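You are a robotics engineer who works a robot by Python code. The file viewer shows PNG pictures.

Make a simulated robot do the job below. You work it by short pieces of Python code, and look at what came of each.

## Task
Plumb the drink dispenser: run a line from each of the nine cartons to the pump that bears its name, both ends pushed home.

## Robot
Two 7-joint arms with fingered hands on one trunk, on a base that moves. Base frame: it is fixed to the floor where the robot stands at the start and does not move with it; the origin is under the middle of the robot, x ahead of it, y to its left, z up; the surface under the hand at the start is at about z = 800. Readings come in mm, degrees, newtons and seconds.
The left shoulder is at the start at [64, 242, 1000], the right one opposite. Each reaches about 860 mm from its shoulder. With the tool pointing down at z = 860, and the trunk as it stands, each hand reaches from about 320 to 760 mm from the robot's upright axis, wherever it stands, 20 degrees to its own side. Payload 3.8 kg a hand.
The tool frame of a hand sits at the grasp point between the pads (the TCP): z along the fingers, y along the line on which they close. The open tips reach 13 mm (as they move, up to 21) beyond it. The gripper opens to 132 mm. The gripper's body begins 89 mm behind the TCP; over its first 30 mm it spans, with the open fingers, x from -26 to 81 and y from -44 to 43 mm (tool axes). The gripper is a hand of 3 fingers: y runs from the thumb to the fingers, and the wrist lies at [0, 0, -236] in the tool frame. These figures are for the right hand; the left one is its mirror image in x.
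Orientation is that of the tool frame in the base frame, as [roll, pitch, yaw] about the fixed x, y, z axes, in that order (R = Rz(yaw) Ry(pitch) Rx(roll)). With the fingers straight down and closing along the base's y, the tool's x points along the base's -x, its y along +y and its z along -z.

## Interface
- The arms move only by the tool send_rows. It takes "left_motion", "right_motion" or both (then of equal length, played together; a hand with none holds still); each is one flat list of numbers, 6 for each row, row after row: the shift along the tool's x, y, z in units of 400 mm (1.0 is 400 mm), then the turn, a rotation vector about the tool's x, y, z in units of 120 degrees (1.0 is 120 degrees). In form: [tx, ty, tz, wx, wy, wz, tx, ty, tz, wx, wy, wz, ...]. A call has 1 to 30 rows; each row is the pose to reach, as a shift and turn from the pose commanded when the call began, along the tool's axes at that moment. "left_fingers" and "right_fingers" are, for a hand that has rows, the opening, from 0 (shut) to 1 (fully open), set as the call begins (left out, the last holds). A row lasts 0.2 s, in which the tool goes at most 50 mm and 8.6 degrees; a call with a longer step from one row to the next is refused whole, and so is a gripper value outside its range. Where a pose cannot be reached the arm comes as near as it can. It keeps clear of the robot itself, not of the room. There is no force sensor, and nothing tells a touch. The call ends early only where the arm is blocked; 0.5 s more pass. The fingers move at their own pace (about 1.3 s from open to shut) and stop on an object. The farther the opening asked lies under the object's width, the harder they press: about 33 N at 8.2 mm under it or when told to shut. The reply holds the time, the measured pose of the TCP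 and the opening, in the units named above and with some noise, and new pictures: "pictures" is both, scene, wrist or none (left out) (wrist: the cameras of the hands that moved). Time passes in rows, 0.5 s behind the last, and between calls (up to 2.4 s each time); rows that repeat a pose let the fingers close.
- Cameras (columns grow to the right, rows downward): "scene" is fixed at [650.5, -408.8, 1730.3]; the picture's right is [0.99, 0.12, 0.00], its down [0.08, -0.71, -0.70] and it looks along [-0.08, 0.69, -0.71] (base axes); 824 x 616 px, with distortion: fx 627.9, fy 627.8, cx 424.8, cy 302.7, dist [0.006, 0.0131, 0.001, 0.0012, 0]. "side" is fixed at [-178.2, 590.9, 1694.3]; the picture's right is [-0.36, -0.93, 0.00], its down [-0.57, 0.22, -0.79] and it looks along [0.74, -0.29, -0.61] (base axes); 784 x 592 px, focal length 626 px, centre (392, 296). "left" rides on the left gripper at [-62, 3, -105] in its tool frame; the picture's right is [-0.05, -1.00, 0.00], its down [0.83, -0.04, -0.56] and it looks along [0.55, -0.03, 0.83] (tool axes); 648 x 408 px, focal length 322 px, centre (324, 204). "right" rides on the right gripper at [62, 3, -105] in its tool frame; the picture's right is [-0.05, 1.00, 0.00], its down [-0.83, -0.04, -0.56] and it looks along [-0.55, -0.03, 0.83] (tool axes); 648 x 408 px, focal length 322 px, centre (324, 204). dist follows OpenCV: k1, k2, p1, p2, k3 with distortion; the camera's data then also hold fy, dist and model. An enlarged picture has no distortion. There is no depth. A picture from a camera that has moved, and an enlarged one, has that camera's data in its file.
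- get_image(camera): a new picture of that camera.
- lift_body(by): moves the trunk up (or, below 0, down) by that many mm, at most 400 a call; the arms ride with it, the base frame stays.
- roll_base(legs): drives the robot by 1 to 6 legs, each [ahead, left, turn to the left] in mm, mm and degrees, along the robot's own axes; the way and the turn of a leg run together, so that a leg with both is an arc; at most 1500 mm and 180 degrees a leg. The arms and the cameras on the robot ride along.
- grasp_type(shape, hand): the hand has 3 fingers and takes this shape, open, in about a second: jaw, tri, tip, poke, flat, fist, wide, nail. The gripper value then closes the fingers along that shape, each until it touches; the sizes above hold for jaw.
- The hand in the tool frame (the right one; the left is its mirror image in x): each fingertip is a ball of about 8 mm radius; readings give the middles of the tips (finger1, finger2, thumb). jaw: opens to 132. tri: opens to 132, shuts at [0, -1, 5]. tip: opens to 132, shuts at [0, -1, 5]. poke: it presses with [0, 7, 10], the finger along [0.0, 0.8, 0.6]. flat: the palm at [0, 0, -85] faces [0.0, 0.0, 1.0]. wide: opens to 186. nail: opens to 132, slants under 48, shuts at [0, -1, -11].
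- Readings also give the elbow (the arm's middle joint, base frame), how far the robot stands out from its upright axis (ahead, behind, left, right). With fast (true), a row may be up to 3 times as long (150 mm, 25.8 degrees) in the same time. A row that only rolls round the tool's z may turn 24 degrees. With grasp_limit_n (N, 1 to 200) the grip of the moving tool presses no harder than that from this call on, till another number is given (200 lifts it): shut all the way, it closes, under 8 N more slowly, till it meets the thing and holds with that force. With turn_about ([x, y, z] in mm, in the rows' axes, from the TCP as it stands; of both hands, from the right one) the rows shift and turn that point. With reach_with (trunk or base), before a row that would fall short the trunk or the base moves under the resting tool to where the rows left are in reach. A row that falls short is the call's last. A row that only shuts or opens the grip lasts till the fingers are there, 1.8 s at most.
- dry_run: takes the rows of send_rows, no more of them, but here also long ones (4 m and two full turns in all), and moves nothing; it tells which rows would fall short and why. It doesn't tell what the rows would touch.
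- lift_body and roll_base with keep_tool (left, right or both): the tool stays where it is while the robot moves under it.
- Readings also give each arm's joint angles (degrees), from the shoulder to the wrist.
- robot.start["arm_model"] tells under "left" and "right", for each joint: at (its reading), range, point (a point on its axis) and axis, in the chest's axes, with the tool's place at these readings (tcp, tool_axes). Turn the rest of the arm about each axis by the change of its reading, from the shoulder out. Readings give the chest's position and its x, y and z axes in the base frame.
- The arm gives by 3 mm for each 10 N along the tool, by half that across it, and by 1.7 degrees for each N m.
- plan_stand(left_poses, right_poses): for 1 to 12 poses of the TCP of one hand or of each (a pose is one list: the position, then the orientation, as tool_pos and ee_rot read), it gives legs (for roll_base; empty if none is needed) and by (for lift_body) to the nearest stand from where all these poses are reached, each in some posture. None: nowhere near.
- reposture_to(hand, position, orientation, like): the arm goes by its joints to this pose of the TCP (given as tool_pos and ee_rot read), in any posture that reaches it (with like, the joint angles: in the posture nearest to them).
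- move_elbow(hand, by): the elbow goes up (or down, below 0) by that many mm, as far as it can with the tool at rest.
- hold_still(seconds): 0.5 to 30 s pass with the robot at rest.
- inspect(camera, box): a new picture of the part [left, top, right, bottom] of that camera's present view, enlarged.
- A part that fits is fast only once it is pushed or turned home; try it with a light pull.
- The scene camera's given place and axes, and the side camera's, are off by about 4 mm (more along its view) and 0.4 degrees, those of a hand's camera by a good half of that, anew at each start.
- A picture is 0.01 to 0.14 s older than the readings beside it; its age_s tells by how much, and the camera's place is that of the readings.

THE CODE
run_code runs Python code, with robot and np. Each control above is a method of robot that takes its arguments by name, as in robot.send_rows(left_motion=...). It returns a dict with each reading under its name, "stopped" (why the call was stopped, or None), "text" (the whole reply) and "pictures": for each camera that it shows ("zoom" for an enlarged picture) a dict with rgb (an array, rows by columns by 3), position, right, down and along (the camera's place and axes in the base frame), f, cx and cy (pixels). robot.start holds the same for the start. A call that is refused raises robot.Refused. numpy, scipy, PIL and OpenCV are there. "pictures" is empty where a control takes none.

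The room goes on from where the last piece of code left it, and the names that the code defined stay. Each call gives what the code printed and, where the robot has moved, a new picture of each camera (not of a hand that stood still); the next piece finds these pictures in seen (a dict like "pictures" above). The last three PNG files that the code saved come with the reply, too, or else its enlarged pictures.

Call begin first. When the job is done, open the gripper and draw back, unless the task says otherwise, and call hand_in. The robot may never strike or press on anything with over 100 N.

Request:
begin()

```text
The code runs in /workdir/runs/start0.
t: 0.0
left_tool_pos: [306.9, 391.1, 986.7]
left_ee_rot: [-180.0, 0.0, 180.0]
left_width: 131.6
left_shape: jaw
left_fingertips: [[-12.4, 73.9, 5.7], [11.8, 74.3, 4.9], [0.1, -75.2, 3.7]]
left_joint angles: [-35.7, 99.4, 105.8, 119.8, -58.3, 115.2, -46.9]
left_elbow: [100.7, 554.3, 1081.2]
right_tool_pos: [439.1, 25.1, 987.1]
right_ee_rot: [-179.8, 0.2, -180.0]
right_width: 132.0
right_shape: jaw
right_fingertips: [[11.8, 73.3, 5.2], [-11.5, 74.2, 5.1], [-0.2, -75.1, 3.9]]
right_joint angles: [131.9, 35.5, -52.4, 91.9, 104.2, -115.2, 1.3]
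right_elbow: [413.2, -241.7, 1088.6]
trunk travel left (down, up): [-300.0, 182.0]
robot x, y, heading: [4.1, -1.5, -0.2]
stands out: [499.0, 289.0, 625.0, 312.0]
chest position: [54.2, 0.5, 1001.4]
chest axes: [[0.8433, 0.0, -0.5375], [0.0, 1.0, 0.0], [0.5375, 0.0, 0.8433]]
at 0 s; pictures: scene, right, left, side
```

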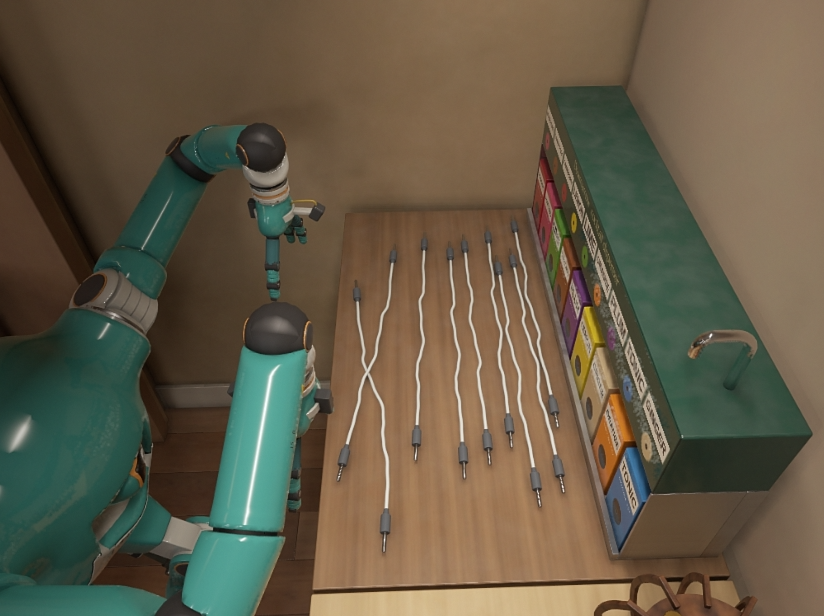

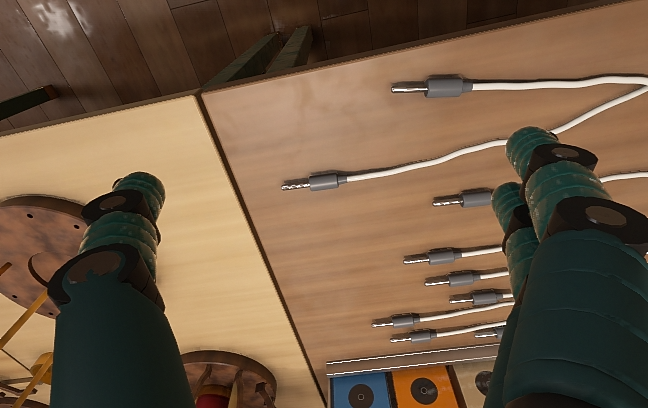

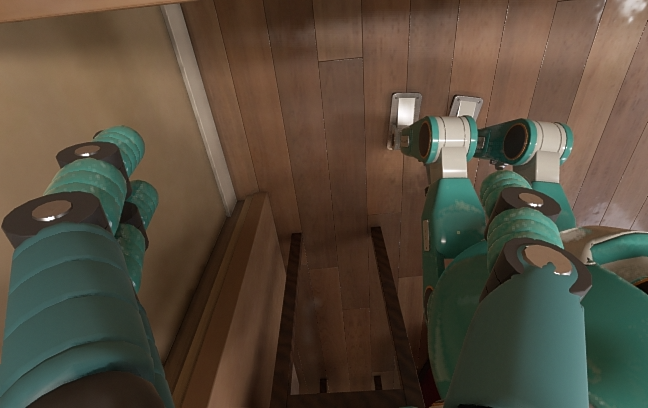

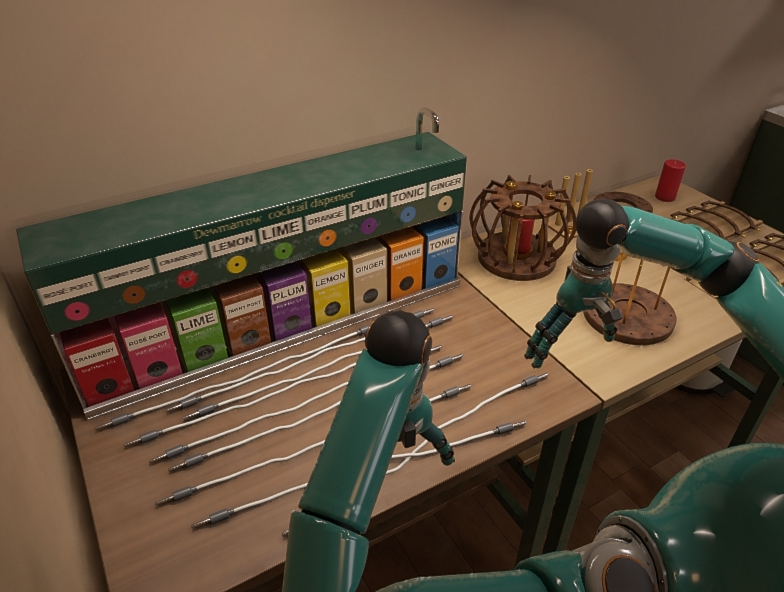

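```python
print(robot.start.keys())
print(robot.start['text'])
print(robot.start['arm_model'])
for k,v in robot.start['pictures'].items():
    print(k,{a:b for a,b in v.items() if a!='rgb'})
from PIL import Image
r=robot.inspect(camera='side',box=[10,180,260,430]); Image.fromarray(r['pictures']['zoom']['rgb']).save('a.png')
print({a:b for a,b in r['pictures']['zoom'].items() if a!='rgb'})
r=robot.inspect(camera='side',box=[230,130,480,380]); Image.fromarray(r['pictures']['zoom']['rgb']).save('b.png')
r=robot.inspect(camera='scene',box=[320,400,590,580]); Image.fromarray(r['pictures']['zoom']['rgb']).save('c.png')
```

```text
dict_keys(['stopped', 'text', 't', 'left_tool_pos', 'left_ee_rot', 'left_width', 'left_shape', 'left_fingertips', 'left_joint angles', 'left_elbow', 'right_tool_pos', 'right_ee_rot', 'right_width', 'right_shape', 'right_fingertips', 'right_joint angles', 'right_elbow', 'trunk travel left (down, up)', 'robot x, y, heading', 'stands out', 'chest position', 'chest axes', 'pictures', 'arm_model'])
t: 0.0
left_tool_pos: [306.9, 391.1, 986.7]
left_ee_rot: [-180.0, 0.0, 180.0]
left_width: 131.6
left_shape: jaw
left_fingertips: [[-12.4, 73.9, 5.7], [11.8, 74.3, 4.9], [0.1, -75.2, 3.7]]
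left_joint angles: [-35.7, 99.4, 105.8, 119.8, -58.3, 115.2, -46.9]
left_elbow: [100.7, 554.3, 1081.2]
right_tool_pos: [439.1, 25.1, 987.1]
right_ee_rot: [-179.8, 0.2, -180.0]
right_width: 132.0
right_shape: jaw
right_fingertips: [[11.8, 73.3, 5.2], [-11.5, 74.2, 5.1], [-0.2, -75.1, 3.9]]
right_joint angles: [131.9, 35.5, -52.4, 91.9, 104.2, -115.2, 1.3]
right_elbow: [413.2, -241.7, 1088.6]
trunk travel left (down, up): [-300.0, 182.0]
robot x, y, heading: [4.1, -1.5, -0.2]
stands out: [499.0, 289.0, 625.0, 312.0]
chest position: [54.2, 0.5, 1001.4]
chest axes: [[0.8433, 0.0, -0.5375], [0.0, 1.0, 0.0], [0.5375, 0.0, 0.8433]]
{'left': {'at': [-35.65, 99.42, 105.84, 119.83, -58.35, 115.16, -46.89], 'range': [[-66.0, 170.0], [-23.0, 147.0], [-147.0, 147.0], [2.0, 144.0], [-164.0, 164.0], [-115.0, 115.0], [-172.0, 172.0]], 'point': [[20.0, 173.9, 0.0], [8.1, 241.8, 3.7], [0.5, 336.5, 21.8], [-7.4, 552.9, 91.8], [26.8, 516.9, 178.2], [93.3, 391.7, 322.7], [122.9, 391.7, 276.3]], 'axis': [[0.0, -0.9553, -0.2955], [0.8126, 0.1722, -0.5568], [0.0787, -0.979, -0.1879], [0.9394, 0.136, -0.3148], [-0.3287, 0.6186, -0.7136], [0.5761, 0.7301, 0.3675], [-0.5376, -0.0002, 0.8432]], 'slides': [False, False, False, False, False, False, False], 'tcp': [220.4, 391.8, 123.4], 'tool_axes': [[-0.8432, -0.0001, -0.5376], [-0.0002, 1.0, 0.0002], [0.5376, 0.0002, -0.8432]]}, 'right': {'at': [131.94, 35.48, -52.37, 91.86, 104.2, -115.17, 1.26], 'range': [[-66.0, 170.0], [-23.0, 147.0], [-147.0, 147.0], [2.0, 144.0], [-164.0, 164.0], [-115.0, 115.0], [-172.0, 172.0]], 'point': [[20.0, -173.9, 0.0], [35.2, -232.9, 32.5], [103.5, -243.7, 100.1], [256.3, -242.4, 268.8], [253.5, -158.7, 323.0], [203.7, 24.4, 393.3], [233.4, 24.4, 346.9]], 'axis': [[0.0, -0.9553, 0.2955], [0.6684, -0.2198, -0.7106], [0.7062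, -0.1123, 0.699], [-0.6719, -0.4175, 0.6117], [-0.2459, 0.9049, 0.3475], [0.8421, 0.0219, 0.5389], [0.5391, 0.0, -0.8423]], 'slides': [False, False, False, False, False, False, False], 'tcp': [331.1, 24.4, 194.2], 'tool_axes': [[-0.8423, 0.0, -0.5391], [0.0, 1.0, 0.0], [0.5391, 0.0, -0.8423]]}}
scene {'position': array([ 650.5, -408.8, 1730.3]), 'right': array([0.9934, 0.115 , 0.    ]), 'down': array([ 0.0822, -0.7102, -0.6991]), 'along': array([-0.0804,  0.6945, -0.715 ]), 'f': 627.9, 'cx': 424.8, 'cy': 302.7, 'fy': 627.8, 'dist': array([0.006 , 0.0131, 0.001 , 0.0012, 0.    ]), 'model': 'radial', 'age_s': 0.021}
right {'position': array([ 376.8,   27.5, 1093.6]), 'right': array([0.0522, 0.9986, 0.001 ]), 'down': array([ 0.8292, -0.0438,  0.5573]), 'along': array([ 0.5566, -0.0282, -0.8303]), 'f': 322.3, 'cx': 324.0, 'cy': 204.0, 'age_s': 0.047}
left {'position': array([ 368.4,  395.9, 1092.5]), 'right': array([ 5.230e-02, -9.986e-01,  6.000e-04]), 'down': array([-0.8305, -0.0432,  0.5553]), 'along': array([-0.5545, -0.0296, -0.8316]), 'f': 322.3, 'cx': 324.0, 'cy': 204.0, 'age_s': 0.038}
side {'position': array([-178.2,  590.9, 1694.3]), 'right': array([-0.3613, -0.9324,  0.    ]), 'down': array([-0.5686,  0.2203, -0.7926]), 'along': array([ 0.739 , -0.2864, -0.6098]), 'f': 626.3, 'cx': 392.0, 'cy': 296.0, 'age_s': 0.047}
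{'position': array([-178.2,  590.9, 1694.3]), 'right': array([-0.3613, -0.9324,  0.    ]), 'down': array([-0.5686,  0.2203, -0.7926]), 'along': array([ 0.739 , -0.2864, -0.6098]), 'f': 1483.0, 'cx': 928.3, 'cy': 274.7, 'age_s': 0.047}
at 0 s; pictures: a.png, b.png, c.png
```

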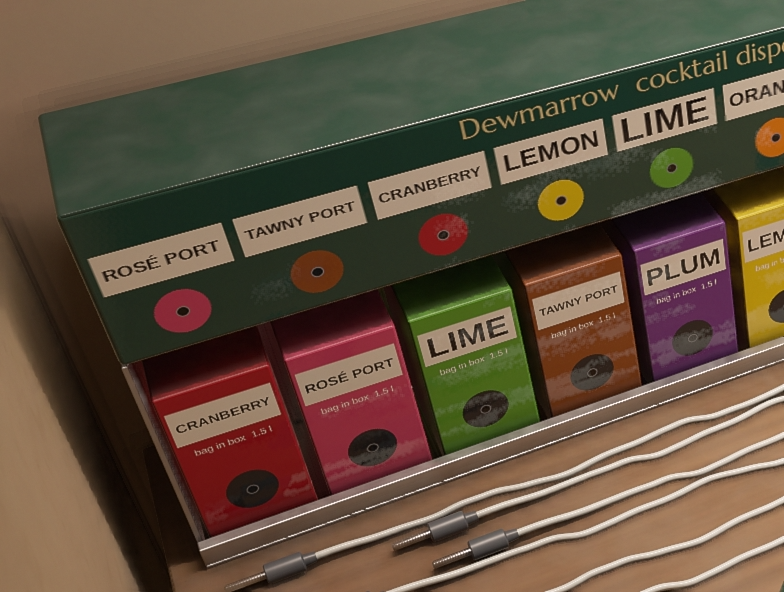

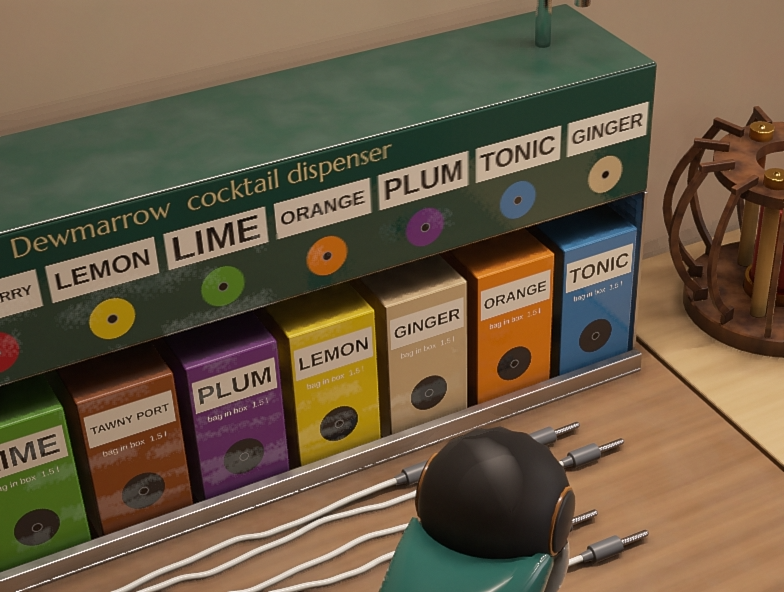

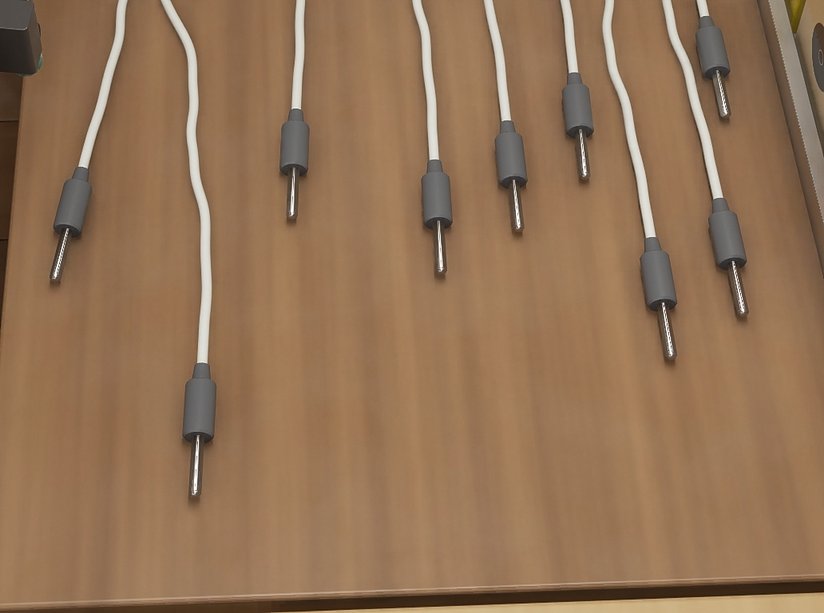

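```python
import cv2, json, pickle
from scipy.spatial.transform import Rotation as Rot
np.set_printoptions(precision=2,suppress=True,linewidth=150)
def ray(c,u,v):
    if 'dist' in c and c.get('dist') is not None:
        K=np.array([[c['f'],0,c['cx']],[0,c.get('fy',c['f']),c['cy']],[0,0,1]])
        p=cv2.undistortPoints(np.array([[[u,v]]],float),K,np.array(c['dist'],float))[0,0]
        x,y=p
    else:
        x=(u-c['cx'])/c['f'];y=(v-c['cy'])/c.get('fy',c['f'])
    d=np.array(c['along'])+x*np.array(c['right'])+y*np.array(c['down'])
    return np.array(c['position'],float),d/np.linalg.norm(d)
def proj(c,P):
    q=np.array(P,float)-c['position']
    z=q@c['along'];x=q@c['right']/z;y=q@c['down']/z
    if 'dist' in c and c.get('dist') is not None:
        k1,k2,p1,p2,k3=c['dist'];r2=x*x+y*y;f=1+k1*r2+k2*r2**2+k3*r2**3
        x,y=x*f+2*p1*x*y+p2*(r2+2*x*x),y*f+p1*(r2+2*y*y)+2*p2*x*y
    return np.array([c['cx']+c['f']*x,c['cy']+c.get('fy',c['f'])*y])
def onplane(c,u,v,ax,val):
    o,d=ray(c,u,v);return o+d*(val-o[ax])/d[ax]
def tri(rays):
    A=np.zeros((3,3));b=np.zeros(3)
    for o,d in rays:
        M=np.eye(3)-np.outer(d,d);A+=M;b+=M@o
    P=np.linalg.solve(A,b)
    return P,[float(np.linalg.norm((np.eye(3)-np.outer(d,d))@(P-o))) for o,d in rays]
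S=robot.start['pictures']['scene'];D=robot.start['pictures']['side']
# table corners, plug tips
for nm,a,b in [('tabcorner near right',(311,592),(603,404)),('tip A',(384,552),(548,375)),('tipB',(338,480),(526,424)),('ginger pump',(647,446),(445,204)),('tonic pump',(628,387),(408,214)),('tonic cart',(616,513),(440,272)),('rosepump',(546,138),(77,311)),('top front right',(680,436),(466,156)),('top front left',(551,87),(27,272))]:
    print(nm,tri([ray(S,*a),ray(D,*b)]))
r=robot.inspect(camera='scene',box=[500,280,720,570]); Image.fromarray(r['pictures']['zoom']['rgb']).save('a.png');Z1=r['pictures']['zoom']
r=robot.inspect(camera='scene',box=[480,80,660,320]); Image.fromarray(r['pictures']['zoom']['rgb']).save('b.png');Z2=r['pictures']['zoom']
r=robot.inspect(camera='scene',box=[330,200,560,340]); Image.fromarray(r['pictures']['zoom']['rgb']).save('c.png');Z3=r['pictures']['zoom']
```

```text
tabcorner near right (array([449.8 , -92.09, 789.4 ]), [1.7758048468310295, 1.775804846831098])
tip A (array([546.51, -27.61, 801.28]), [1.8043601106371343, 1.8043601106372429])
tipB (array([452.87,  79.62, 800.19]), [1.0032030712722173, 1.0032030712722122])
ginger pump (array([ 884.76,   54.36, 1029.  ]), [3.2586121254081566, 3.2586121254082965])
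tonic pump (array([ 870.88,  145.72, 1030.58]), [3.695405243178785, 3.695405243178508])
tonic cart (array([886.03,  54.09, 847.6 ]), [5.555463615321393, 5.555463615321586])
rosepump (array([ 770.85,  785.96, 1031.46]), [4.514450278105004, 4.514450278104861])
top front right (array([ 891.12,    7.95, 1128.19]), [4.6823448263161636, 4.682344826316265])
top front left (array([ 769.49,  831.89, 1123.04]), [5.531487420231815, 5.53148742023169])
at 0 s; pictures: a.png, b.png, c.png
```

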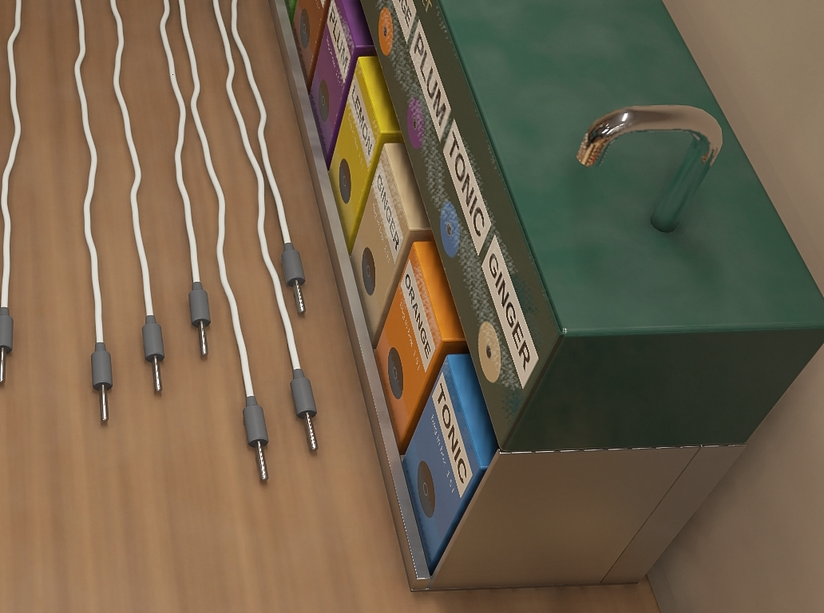

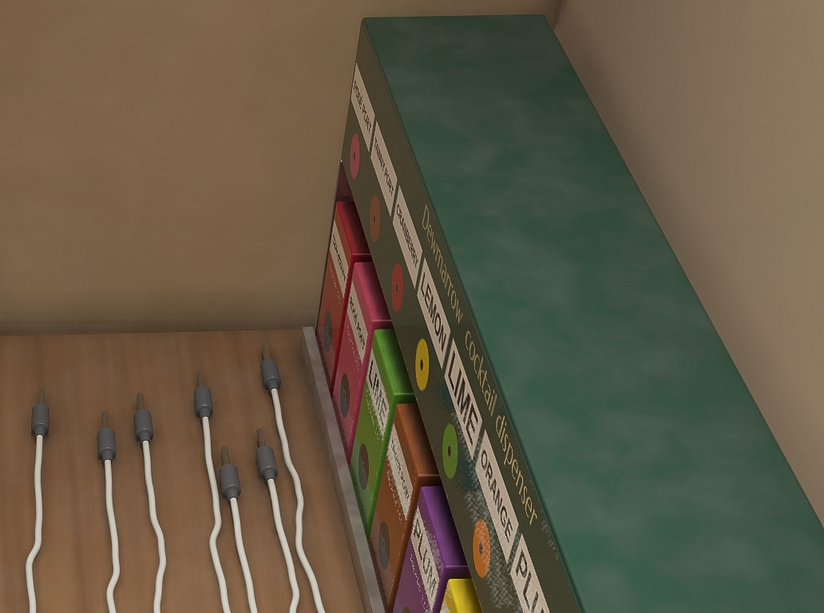

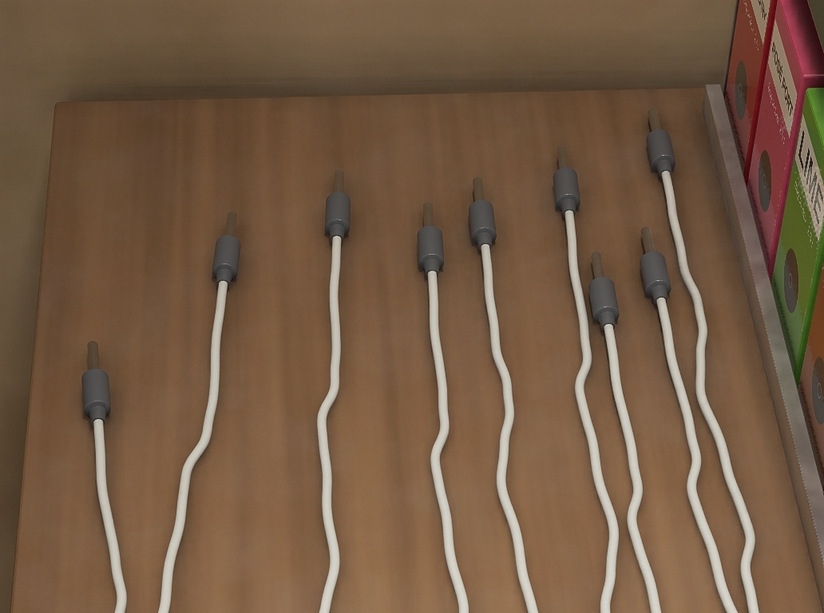

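```python
import time
TH=np.radians(8.85)
def toT(P): 
    P=np.array(P,float);c,s=np.cos(TH),np.sin(TH);return np.array([c*P[0]+s*P[1],-s*P[0]+c*P[1],P[2]])
def toB(P):
    P=np.array(P,float);c,s=np.cos(TH),np.sin(TH);return np.array([c*P[0]-s*P[1],s*P[0]+c*P[1],P[2]])
for nm,p,z in [('base1',(165,409),0),('base2',(228,406),0),('tabFL',(346,212),793),('tabFL2',(528,208),793),('tabNR',(312,591),793),('tray',(611,559),793),('tray',(528,212),805)]:
    print(nm,toT(onplane(S,*p,2,z)))
L=robot.start['pictures']['left']
for p in [(180,5),(236,203)]: print('lbase',toT(onplane(L,*p,2,0)))
for p in [(393,95),(480,98),(390,148)]: print('foot',toT(onplane(L,*p,2,10)))
tipsR=[(338,480),(384,552),(416,461),(465,478),(490,464),(512,447),(540,506),(563,492),(558,428)]
for p in tipsR: print('R',toT(onplane(S,*p,2,801)))
for p in [(93,343),(232,213),(339,171),(428,204),(478,179),(562,149),(597,253),(645,228),(654,111)]: print('L',toT(onplane(Z3,*p,2,801)))
for sh in ['tri','tip','nail','jaw']:
    r=robot.grasp_type(shape=sh,hand='right')
    print(sh,r['right_fingertips'],r['right_width'])
    for f in [0.3,0.12,0]:
        r=robot.send_rows(right_motion=[0]*6,right_fingers=f,pictures='wrist')
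        print('  ',f,r['right_fingertips'],r['right_width'],r['t'])
        if f==0.12: globals()['im_'+sh]=r['pictures']['right']['rgb']
Image.fromarray(np.vstack([np.hstack([im_tri,im_tip]),np.hstack([im_nail,im_jaw])])).save('a.png')
```

```text
base1 [-231.36  729.94    0.  ]
base2 [-25.58 733.41   0.  ]
tabFL [436.3  727.73 793.  ]
tabFL2 [880.85 726.   793.  ]
tabNR [ 430.66 -161.13  793.  ]
tray [ 871.51 -131.88  793.  ]
tray [874.58 694.59 805.  ]
lbase [428.53 751.12   0.  ]
lbase [-259.36  763.66    0.  ]
foot [112.15 137.31  10.  ]
foot [  72.9  -149.55   10.  ]
foot [-76.21 145.03  10.  ]
R [459.01   7.95 801.  ]
R [ 534.24 -112.29  801.  ]
R [586.41  37.49 801.  ]
R [665.02   3.52 801.  ]
R [708.45  27.26 801.  ]
R [749.15  57.78 801.  ]
R [778.52 -48.96 801.  ]
R [819.17 -26.76 801.  ]
R [833.74  92.12 801.  ]
L [470.53 477.43 801.  ]
L [554.35 594.02 801.  ]
L [623.96 633.27 801.  ]
L [679.45 597.97 801.  ]
L [713.4  621.64 801.  ]
L [770.98 650.19 801.  ]
L [781.65 546.66 801.  ]
L [814.76 569.22 801.  ]
L [836.78 687.98 801.  ]
tri [[11.8, 73.3, 5.2], [-11.5, 74.2, 5.1], [-0.2, -75.1, 3.9]] 132.0
   0.3 [[11.5, 27.0, 6.7], [-12.6, 27.3, 5.9], [0.0, -28.3, 3.7]] 36.7 3.4
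   0.12 [[12.8, 15.1, 5.5], [-11.7, 15.3, 5.0], [0.2, -15.0, 3.7]] 15.3 4.6
   0 [[12.1, 2.8, 3.2], [-12.4, 2.6, 3.2], [0.4, -0.4, 1.7]] 0.0 5.7
tip [[12.7, 67.8, 8.3], [-11.9, 67.6, 8.4], [-0.1, -71.0, 6.3]] 131.0
   0.3 [[12.3, 26.8, 5.0], [-11.6, 27.6, 4.6], [-0.1, -28.5, 4.9]] 40.4 9.0
   0.12 [[11.8, 16.0, 4.9], [-12.8, 14.6, 5.6], [-0.3, -16.1, 3.5]] 15.0 10.4
   0 [[13.1, 2.9, 3.2], [-12.7, 3.6, 4.2], [-0.4, -2.1, 1.9]] 0.2 11.6
nail [[12.0, 70.5, 6.9], [-12.8, 70.7, 7.2], [0.3, -70.4, 5.6]] 131.6
   0.3 [[11.5, 28.0, -10.9], [-12.1, 27.9, -11.3], [0.2, -28.5, -11.3]] 39.9 15.1
   0.12 [[11.7, 14.2, -11.0], [-11.6, 14.2, -10.7], [0.2, -14.6, -13.3]] 14.1 16.4
   0 [[11.9, 3.0, -12.7], [-11.6, 3.2, -12.4], [-0.3, -4.2, -13.8]] 0.0 17.6
jaw [[12.1, 69.5, 7.2], [-12.4, 70.7, 7.3], [-0.6, -71.7, 5.3]] 126.0
   0.3 [[12.0, 25.4, 5.1], [-12.5, 26.6, 5.3], [1.2, -25.6, 4.1]] 37.1 20.8
   0.12 [[11.8, 15.5, 4.6], [-12.3, 14.6, 4.2], [-0.8, -17.5, 3.9]] 14.1 22.2
   0 [[11.8, 1.7, 2.9], [-12.0, 1.4, 3.0], [-0.8, -1.9, 1.3]] 0.0 23.4
at 23 s; pictures: scene, right, side, a.png
```

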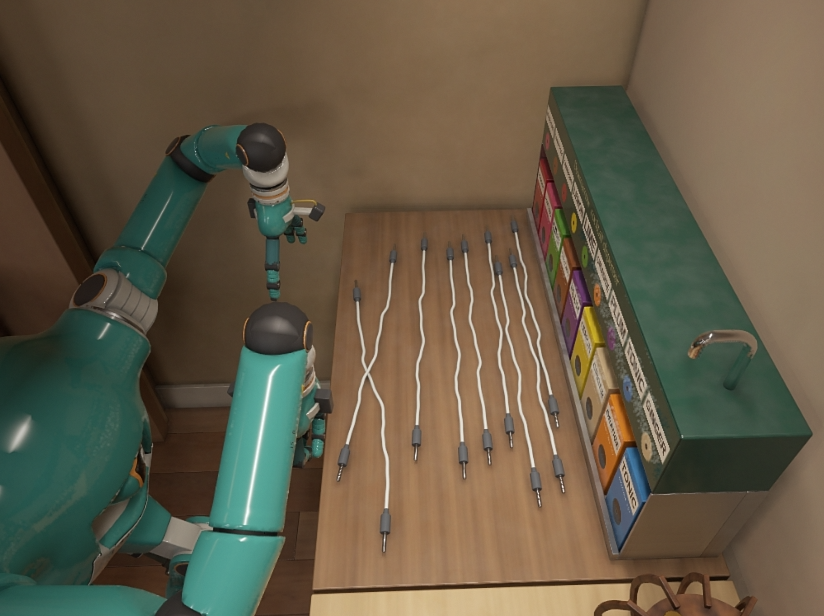

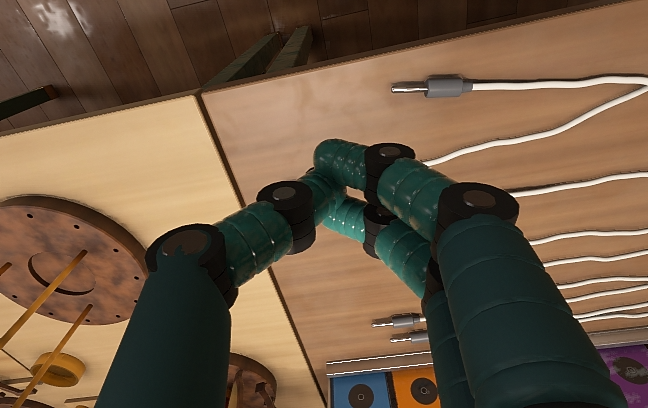

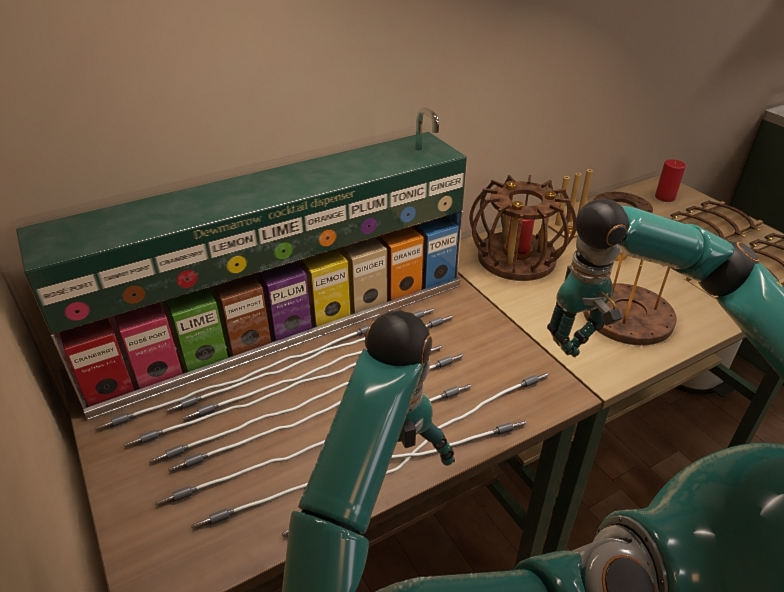

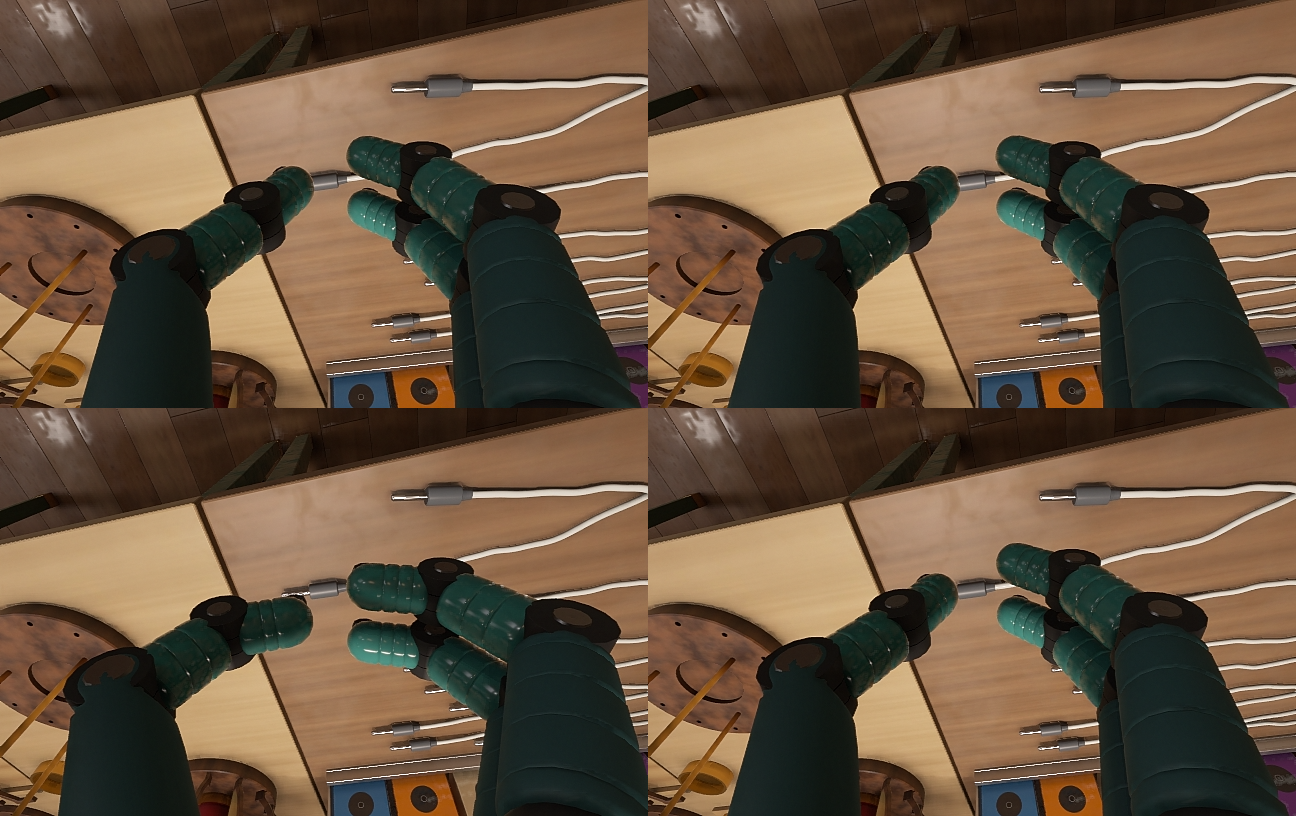

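```python
def zoom(cam,box,name=None):
    r=robot.inspect(camera=cam,box=[float(b) for b in box]);z=r['pictures']['zoom']
    if name: Image.fromarray(z['rgb']).save(name)
    return z
Za=zoom('right',[380,55,488,123],'a.png');print({a:b for a,b in Za.items() if a!='rgb'},Za['rgb'].shape)
Zb=zoom('side',[520,190,690,370],'b.png')
Zc=zoom('scene',[220,110,360,310],'c.png')
```

```text
{'position': array([ 376.9,   27.5, 1093.6]), 'right': array([0.05, 1.  , 0.  ]), 'down': array([ 0.83, -0.04,  0.56]), 'along': array([ 0.56, -0.03, -0.83]), 'f': 1933.7, 'cx': -336.0, 'cy': 894.0, 'age_s': 0.054} (408, 648, 3)
at 23 s; pictures: a.png, b.png, c.png
```

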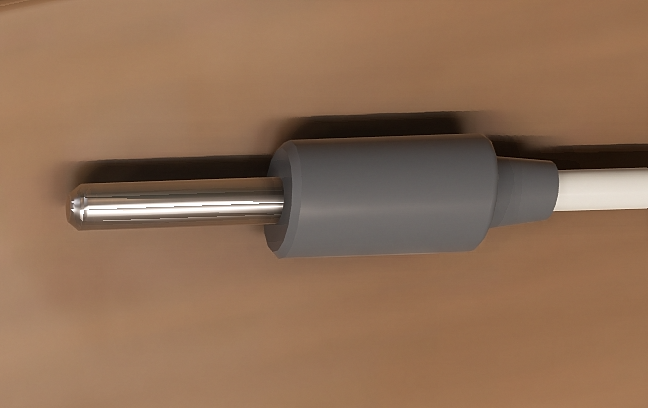

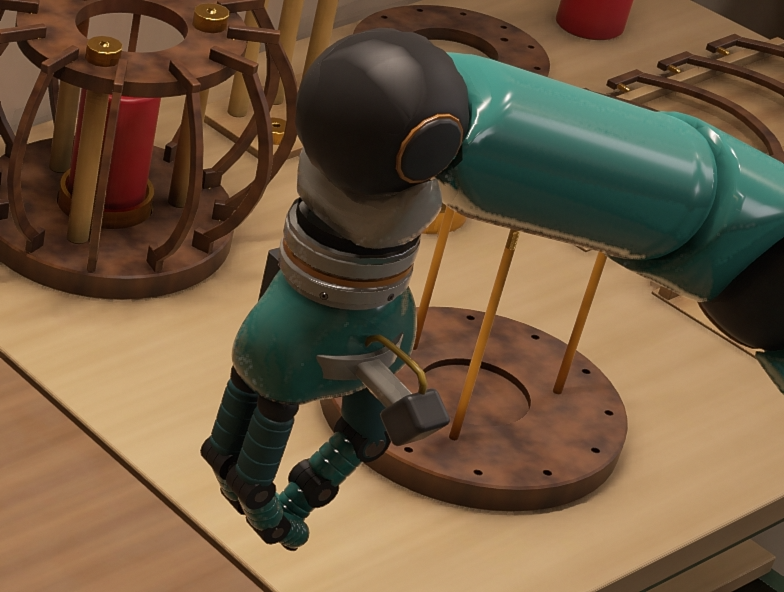

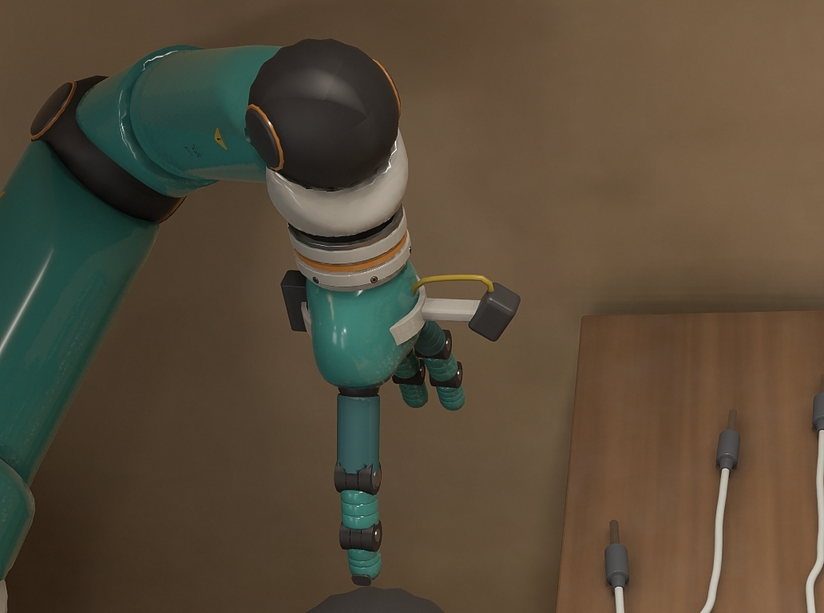

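```python
pts={'tip':(68,207),'front':(277,200),'rear':(486,193),'boot':(555,190),'bt':(380,137),'bb':(380,254.5),'pt':(180,180),'pb':(180,227),'ct':(600,168),'cb':(600,210)}
P={k:onplane(Za,*p,2,801) for k,p in pts.items()}
n=np.linalg.norm
print(n(P['tip']-P['front']),n(P['front']-P['rear']),n(P['rear']-P['boot']))
def angw(c,a,b):
    o,d1=ray(c,*a);_,d2=ray(c,*b);return np.arccos(d1@d2)
dist=lambda k:n(P[k]-Za['position'])
print('body',angw(Za,pts['bt'],pts['bb'])*dist('bt'),'pin',angw(Za,pts['pt'],pts['pb'])*dist('pt'),'cable',angw(Za,pts['ct'],pts['cb'])*dist('ct'))
w=np.array([306.9,391.1,986.7+236])
print('wrist dia',angw(Zc,(248,115),(400,115))*n(w-S['position']))
print('ring dia',angw(Zc,(270,200),(408,185))*n(w-[0,0,50]-S['position']))
for p in [(283,275),(293,328)]:
    print(onplane(Zc,*p,1,391)-np.array([306.9,391.1,986.7]))
print(robot.plan_stand(right_poses=[[860,54,1030,180,-15,-171]]))
r=robot.dry_run(right_motion=[-0.5,0,0,0,0,0]);print(r['text'])
```

```text
30.608708899197207 30.495437758124314 10.021656531169407
body 16.210343893944117 pin 6.514594857807598 cable 5.8287933035970125
wrist dia 72.62139560388792
ring dia 69.18755714441794
[-40.42  -0.1  127.  ]
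[-42.18  -0.1   91.33]
{'stopped': None, 'text': 'legs: [[300.0, 300.0, 0.0], [0.0, 0.0, 15.0]]\nby: 100.0', 'legs': [[300.0, 300.0, 0.0], [0.0, 0.0, 15.0]], 'by': 100.0, 'pictures': {}}
right hand would fall short: row 1 (row 1: the arm is stretched; short by 8.0 mm and 0.0 degrees; the last pose is in reach with the trunk moved by 50.0 mm; with reach_with the robot looks for a place from which the rows are in reach)
right fingertips at the last pose, as now bent (base frame): [[627.0, 25.0, 985.0], [651.0, 25.0, 985.0], [639.0, 22.0, 987.0]]
at 23 s; pictures: scene, side
```

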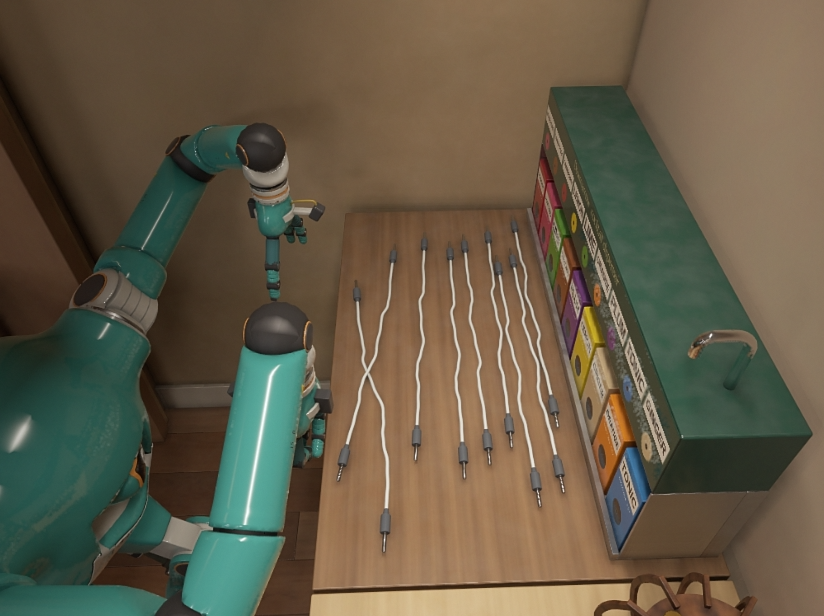

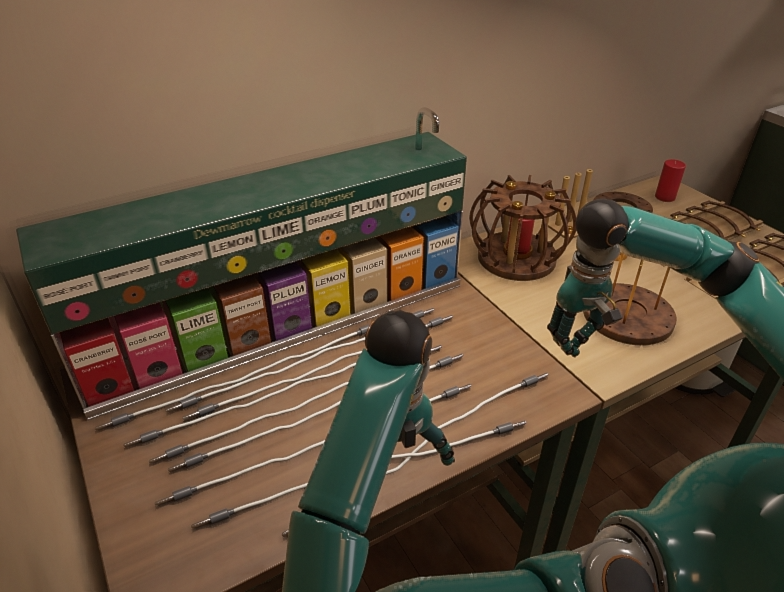

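```python
AM=robot.start['arm_model']
ST={}
def upd(r):
    for k,v in r.items():
        if k not in('pictures','text'): ST[k]=v
    if r.get('stopped'): print('STOPPED:',r['stopped'])
    return r
def pose(h,r=None):
    r=r or ST
    return np.array(r[h+'_tool_pos'],float),Rot.from_euler('xyz',r[h+'_ee_rot'],degrees=True).as_matrix()
def fk(h,q):
    m=AM[h];T=np.eye(4);pts=[]
    for i in range(7):
        p=np.array(m['point'][i]);a=np.array(m['axis'][i]);a=a/n(a)
        pts.append(T[:3,:3]@p+T[:3,3])
        R=Rot.from_rotvec(a*np.radians(q[i]-m['at'][i])).as_matrix()
        M=np.eye(4);M[:3,:3]=R;M[:3,3]=p-R@p;T=T@M
    return T[:3,:3]@np.array(m['tcp'])+T[:3,3],T[:3,:3]@np.array(m['tool_axes']).T,np.array(pts)
def chest(r=None):
    r=r or ST
    return np.array(r['chest position'],float),np.array(r['chest axes'],float).T
r=upd(robot.hold_still(seconds=0.5))
for h in['left','right']:
    p,R,pts=fk(h,ST[h+'_joint angles']);cp,cR=chest();print(cp+cR@p,ST[h+'_tool_pos'],(cp+pts@cR.T))
r=upd(robot.lift_body(by=90));print(r['text'])
r=upd(robot.lift_body(by=90));print(r['text'])
```

```text
[306.17 392.39 987.05] [306.9, 391.1, 986.7] [[  71.06  174.4   990.65]
 [  63.03  242.3  1000.15]
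 [  66.32  337.01 1019.47]
 [  97.22  553.43 1082.7 ]
 [ 172.5   517.51 1137.21]
 [ 306.3   392.45 1223.42]
 [ 306.28  392.41 1168.38]]
[437.78  24.55 986.77] [439.1, 25.2, 987.1] [[  71.06 -173.4   990.65]
 [ 101.35 -232.4  1009.87]
 [ 195.28 -243.25 1030.1 ]
 [ 414.84 -242.05 1090.08]
 [ 441.63 -158.32 1137.22]
 [ 437.46   24.84 1223.13]
 [ 437.54   24.78 1168.04]]
t: 25.6
left_tool_pos: [307.4, 393.0, 1076.4]
left_ee_rot: [-179.9, -0.2, 180.0]
left_width: 131.6
left_shape: jaw
left_fingertips: [[-12.4, 73.9, 5.7], [11.8, 74.3, 4.9], [0.1, -75.2, 3.7]]
left_joint angles: [-22.8, 103.2, 85.5, 116.5, -59.3, 115.4, -47.7]
left_elbow: [97.5, 549.9, 1171.6]
right_tool_pos: [439.4, 24.8, 1077.0]
right_ee_rot: [-179.7, 0.1, -180.0]
right_width: 0.0
right_shape: jaw
right_fingertips: [[11.6, 0.9, 3.6], [-12.0, -0.4, 4.0], [-0.5, 1.1, 1.0]]
right_joint angles: [124.9, 33.3, -51.6, 87.7, 102.4, -115.5, -2.7]
right_elbow: [395.4, -238.3, 1179.2]
trunk travel left (down, up): [-390.0, 92.0]
robot x, y, heading: [4.1, -1.5, -0.2]
stands out: [489.0, 280.0, 622.0, 312.0]
chest position: [37.7, 1.4, 1086.8]
chest axes: [[0.9032, 0.0, -0.4292], [0.0, 1.0, -0.0001], [0.4292, 0.0, 0.9032]]
t: 27.2
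left_tool_pos: [308.4, 391.0, 1165.9]
left_ee_rot: [-179.9, -0.3, 180.0]
left_width: 131.6
left_shape: jaw
left_fingertips: [[-12.4, 73.9, 5.7], [11.8, 74.3, 4.9], [0.1, -75.2, 3.7]]
left_joint angles: [-0.3, 116.6, 31.7, 109.6, -56.9, 100.7, -58.0]
left_elbow: [49.6, 524.8, 1332.0]
right_tool_pos: [441.0, 24.2, 1163.0]
right_ee_rot: [-179.9, -0.1, -179.9]
right_width: 0.0
right_shape: jaw
right_fingertips: [[12.1, 0.4, 4.4], [-11.5, 0.9, 4.1], [-0.5, 1.1, 1.0]]
right_joint angles: [106.7, 26.0, -51.3, 75.4, 95.4, -114.8, -14.9]
right_elbow: [343.3, -227.2, 1274.6]
trunk travel left (down, up): [-480.0, 2.0]
robot x, y, heading: [4.1, -1.5, -0.2]
stands out: [486.0, 280.0, 602.0, 311.0]
chest position: [-13.6, 0.3, 1181.7]
chest axes: [[0.9911, -0.0001, -0.1329], [0.0001, 1.0, -0.0001], [0.1329, 0.0001, 0.9911]]
at 27 s; pictures: scene, right, left, side
```

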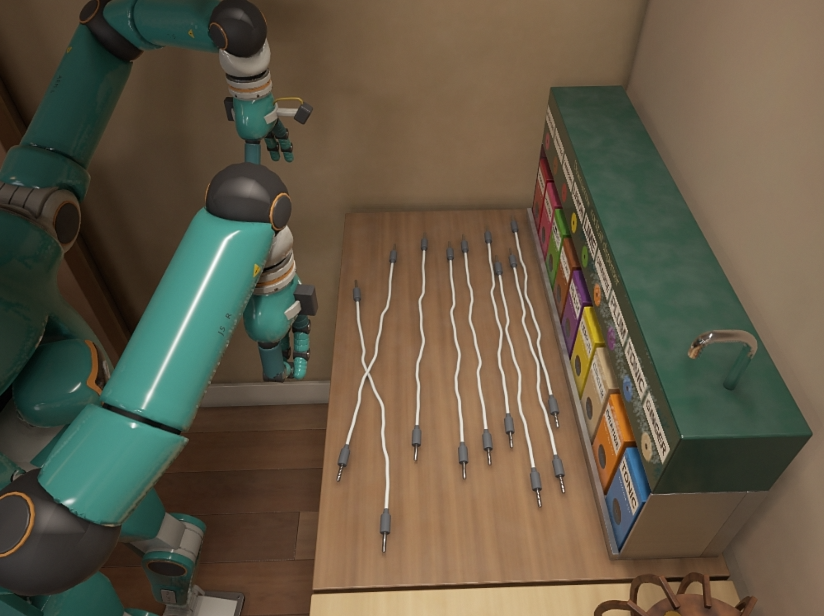

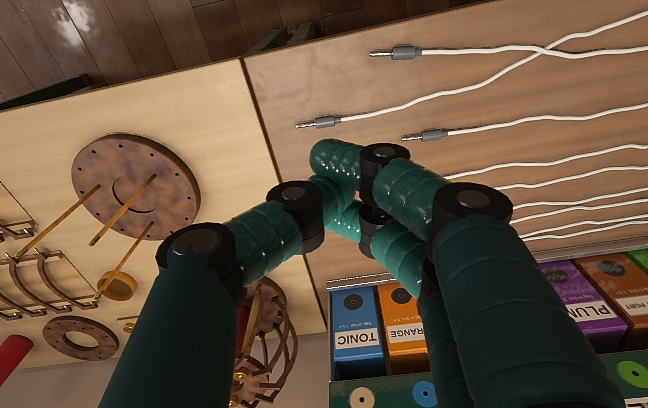

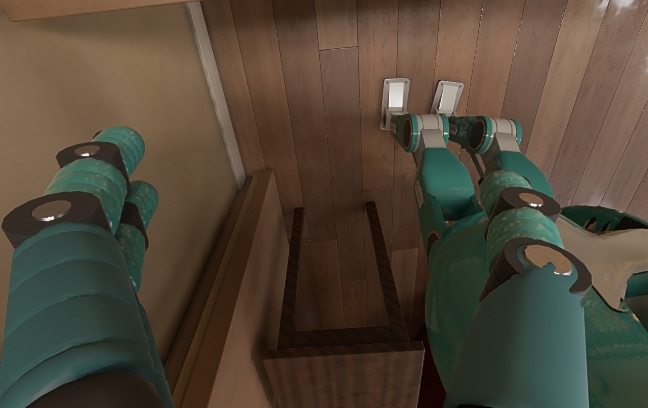

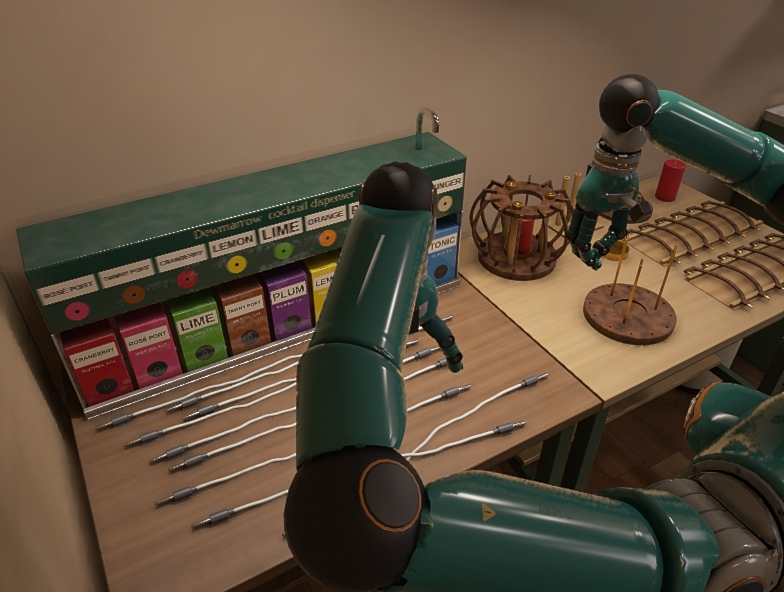

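```python
from scipy.optimize import least_squares
Zv=np.array([0,0,1.])
RTB=Rot.from_euler('z',TH).as_matrix()
def toolR(h,yaw,a,b=0):
    # yaw: pin direction in table frame (deg); a: tilt (fingers lean toward the pin); b: roll about the pin axis
    y=np.radians(yaw)+TH;f=np.array([np.cos(y),np.sin(y),0]);a=np.radians(a)
    z=f*np.sin(a)-Zv*np.cos(a);x=f*np.cos(a)+Zv*np.sin(a)
    if h=='right':x=-x
    R=np.stack([x,np.cross(z,x),z],1)
    return Rot.from_rotvec(f*np.radians(b)).as_matrix()@R
def eul(R): return [float(x) for x in Rot.from_matrix(R).as_euler('xyz',degrees=True)]
def ik(h,p,R,q0,ch=None,elbow_w=0.0,elbow_t=None):
    cp,cR=ch or chest();rg=np.array(AM[h]['range'],float)
    def res(q):
        pp,RR,pts=fk(h,q)
        e=[*(cp+cR@pp-p),*(Rot.from_matrix((cR@RR).T@R).as_rotvec()*300),*((q-rg.mean(1))/(rg[:,1]-rg[:,0])*2)**3*2]
        if elbow_t is not None: e+=list((cp+cR@pts[3]-elbow_t)*elbow_w)
        return e
    s=least_squares(res,np.clip(q0,rg[:,0]+1,rg[:,1]-1),bounds=(rg[:,0],rg[:,1]))
    pp,RR,pts=fk(h,s.x)
    return s.x,n(s.fun[:6]),cp+cR@pts[3]
def chest_at(u,v,lift):
    x,z,s={0:(50,1001,.5375),90:(34,1087,.4292),180:(-18,1182,.1329)}[lift];c=np.sqrt(1-s*s)
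    return toB([u+x,v,z]),RTB@np.array([[c,0,-s],[0,1,0],[s,0,c]])
q0=np.array([60,40,60,70,100,-90,-60.])
for lift in [0,90,180]:
  ch=chest_at(270,120,lift);print('lift',lift)
  for nm,p,yaw in [('pump0',[860,658,1030],0),('cart0',[860,658,848],0),('pump4',[860,288,1030],0),('cart4',[860,288,848],0),('L1L',[836,640,805],90),('L1R',[834,137,805],-90),('L7L',[624,590,805],90),('L7R',[586,82,805],-90)]:
    best=None
    for q1 in [q0,[100,30,30,60,140,-100,60],[60,60,60,60,100,-90,90],[30,90,60,100,120,-100,120]]:
        q,e,el=ik('left',toB(p),toolR('left',yaw,15),np.array(q1,float),ch)
        if q[5]<0 and (best is None or e<best[1]): best=(q,e,el)
    print(nm,best[0].round(0),round(best[1],1),toT(best[2]).round(0))
```

```text
lift 0
pump0 [ 74.  68. -88.  50. 105. -94. -96.] 0.0 [ 523.  599. 1158.]
cart0 [ 47.  74. -75.  69.  96. -77. -87.] 0.0 [ 500.  643. 1063.]
pump4 [ 86.  47. -90.  81. 111. -86. -42.] 0.0 [ 583.  490. 1212.]
cart4 [ 65.  46. -88.  96.  91. -74. -30.] 0.0 [ 615.  522. 1110.]
L1L [ 54.  66. -92.  72.  89. -84.  14.] 0.0 [ 542.  614. 1074.]
L1R [  56.   28.  -77.   80.  100.  -76. -121.] 0.0 [ 660.  441. 1038.]
L7L [ 45.  99. -82. 128.  85. -87.  38.] 0.0 [ 371.  677. 1092.]
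L7R [ 66.  28. -84. 129.  90. -63. -68.] 0.0 [ 656.  427. 1098.]
lift 90
pump0 [ 67.  72. -81.  58. 102. -86. -92.] 0.0 [ 509.  619. 1199.]
cart0 [ 40.  70. -67.  65.  90. -71. -88.] 0.0 [ 501.  637. 1098.]
pump4 [ 83.  48. -88.  87. 102. -80. -38.] 0.0 [ 591.  503. 1250.]
cart4 [ 61.  44. -86.  92.  81. -71. -29.] 0.0 [ 616.  518. 1131.]
L1L [ 49.  62. -85.  66.  83. -79.  14.] 0.0 [ 547.  604. 1104.]
L1R [  54.   25.  -77.   74.   93.  -72. -125.] 0.0 [ 647.  429. 1066.]
L7L [ 36.  93. -79. 124.  74. -79.  42.] 0.0 [ 389.  678. 1142.]
L7R [ 60.  26. -89. 125.  75. -64. -70.] 0.0 [ 650.  427. 1101.]
lift 180
pump0 [ 70.  67. -69.  46.  95. -80. -96.] 0.0 [ 508.  596. 1233.]
cart0 [  50.   55.  -54.   39.   83.  -67. -100.] 0.0 [ 514.  580. 1124.]
pump4 [ 87.  47. -84.  79.  92. -76. -40.] 0.0 [ 578.  489. 1272.]
cart4 [ 65.  39. -79.  75.  72. -68. -38.] 0.0 [ 583.  483. 1144.]
L1L [ 56.  45. -69.  32.  73. -74.  -0.] 0.0 [ 553.  527. 1114.]
L1R [  63.   16.  -71.   47.   88.  -69. -142.] 0.0 [ 596.  368. 1098.]
L7L [ 42.  82. -77. 109.  68. -71.  43.] 0.0 [ 401.  663. 1180.]
L7R [ 62.  28. -88. 110.  67. -64. -83.] 0.0 [ 589.  434. 1103.]
at 27 s; pictures: none, as the robot has not moved
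```

```python
def rows_for(h,targets,step=35.,ang=6.5):
    p0,R0=pose(h);rows=[];pc,Rc=p0,R0
    for p,R in targets:
        p=np.array(p,float);rv=Rot.from_matrix(Rc.T@R).as_rotvec()
        k=int(max(1,np.ceil(n(p-pc)/step),np.ceil(np.degrees(n(rv))/ang)))
        for i in range(1,k+1):
            s=i/k;rows.append((pc+(p-pc)*s,Rc@Rot.from_rotvec(rv*s).as_matrix()))
        pc,Rc=p,R
    return rows
def enc(rows,p0,R0):
    out=[]
    for p,R in rows:
        out+=list(R0.T@(p-p0)/400)+list(np.degrees(Rot.from_matrix(R0.T@R).as_rotvec())/120)
    return [float(x) for x in out]
def go(h,targets,step=35.,ang=6.5,fingers=None,dry=False,**kw):
    rows=rows_for(h,targets,step,ang)
    if dry:
        r=robot.dry_run(**{h+'_motion':enc(rows[:: max(1,int(np.ceil(len(rows)/28)))]+[rows[-1]],*pose(h))});print(r['text']);return r
    while rows:
        part,rows=rows[:24],rows[24:]
        a={h+'_motion':enc(part,*pose(h))}
        if fingers is not None:a[h+'_fingers']=fingers
        r=upd(robot.send_rows(**a,**kw))
        p,R=pose(h)
        if r['stopped'] or n(p-part[-1][0])>6:
            print('short by',p-part[-1][0],r['text'][:300]);return None
    return r
def state(h='left'):
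    p,R=pose(h);print(h,'T',toT(p),'rot',ST[h+'_ee_rot'],'w',ST[h+'_width'],'q',ST[h+'_joint angles'],'elbowT',toT(ST[h+'_elbow']).round(0),'t',ST['t'])
p,R=pose('right')
R1=Rot.from_euler('z',-60,degrees=True).as_matrix()@R
go('right',[([300,-380,1050],R1)],dry=True)
cp,cR=chest()
for q in [[20,20,0,30,0,0,0],[0,25,0,30,0,0,0],[10,30,0,20,90,-10,0],[10,30,-20,20,90,-10,0]]:
    pp,RR,pts=fk('right',q);print(q,cp+cR@pp,eul(cR@RR),(cp+pts@cR.T)[[3,5]].round(0))
```

```text
every row is in reach
right fingertips at the last pose, as now bent (base frame): [[291.0, -369.0, 1050.0], [303.0, -390.0, 1050.0], [298.0, -379.0, 1052.0]]
[20, 20, 0, 30, 0, 0, 0] [ 454.3  -474.24  497.79] [137.79288329769798, 19.794244737825675, 91.73382777950951] [[ 113. -344.  889.]
 [ 294. -420.  663.]]
[0, 25, 0, 30, 0, 0, 0] [ 178.34 -580.66  424.82] [158.41727808456184, 24.774525047708515, 93.55019202477253] [[  -3. -379.  886.]
 [  86. -494.  624.]]
[10, 30, 0, 20, 90, -10, 0] [ 236.75 -609.55  444.44] [158.2090682100212, -19.136780244340983, 13.329029069392732] [[  57. -401.  900.]
 [ 146. -541.  652.]]
[10, 30, -20, 20, 90, -10, 0] [ 210.09 -558.67  413.66] [160.92836190179466, -9.555135940390903, 30.031765850318887] [[  55. -392.  895.]
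 [ 139. -510.  634.]]
at 29 s; pictures: scene, side
```

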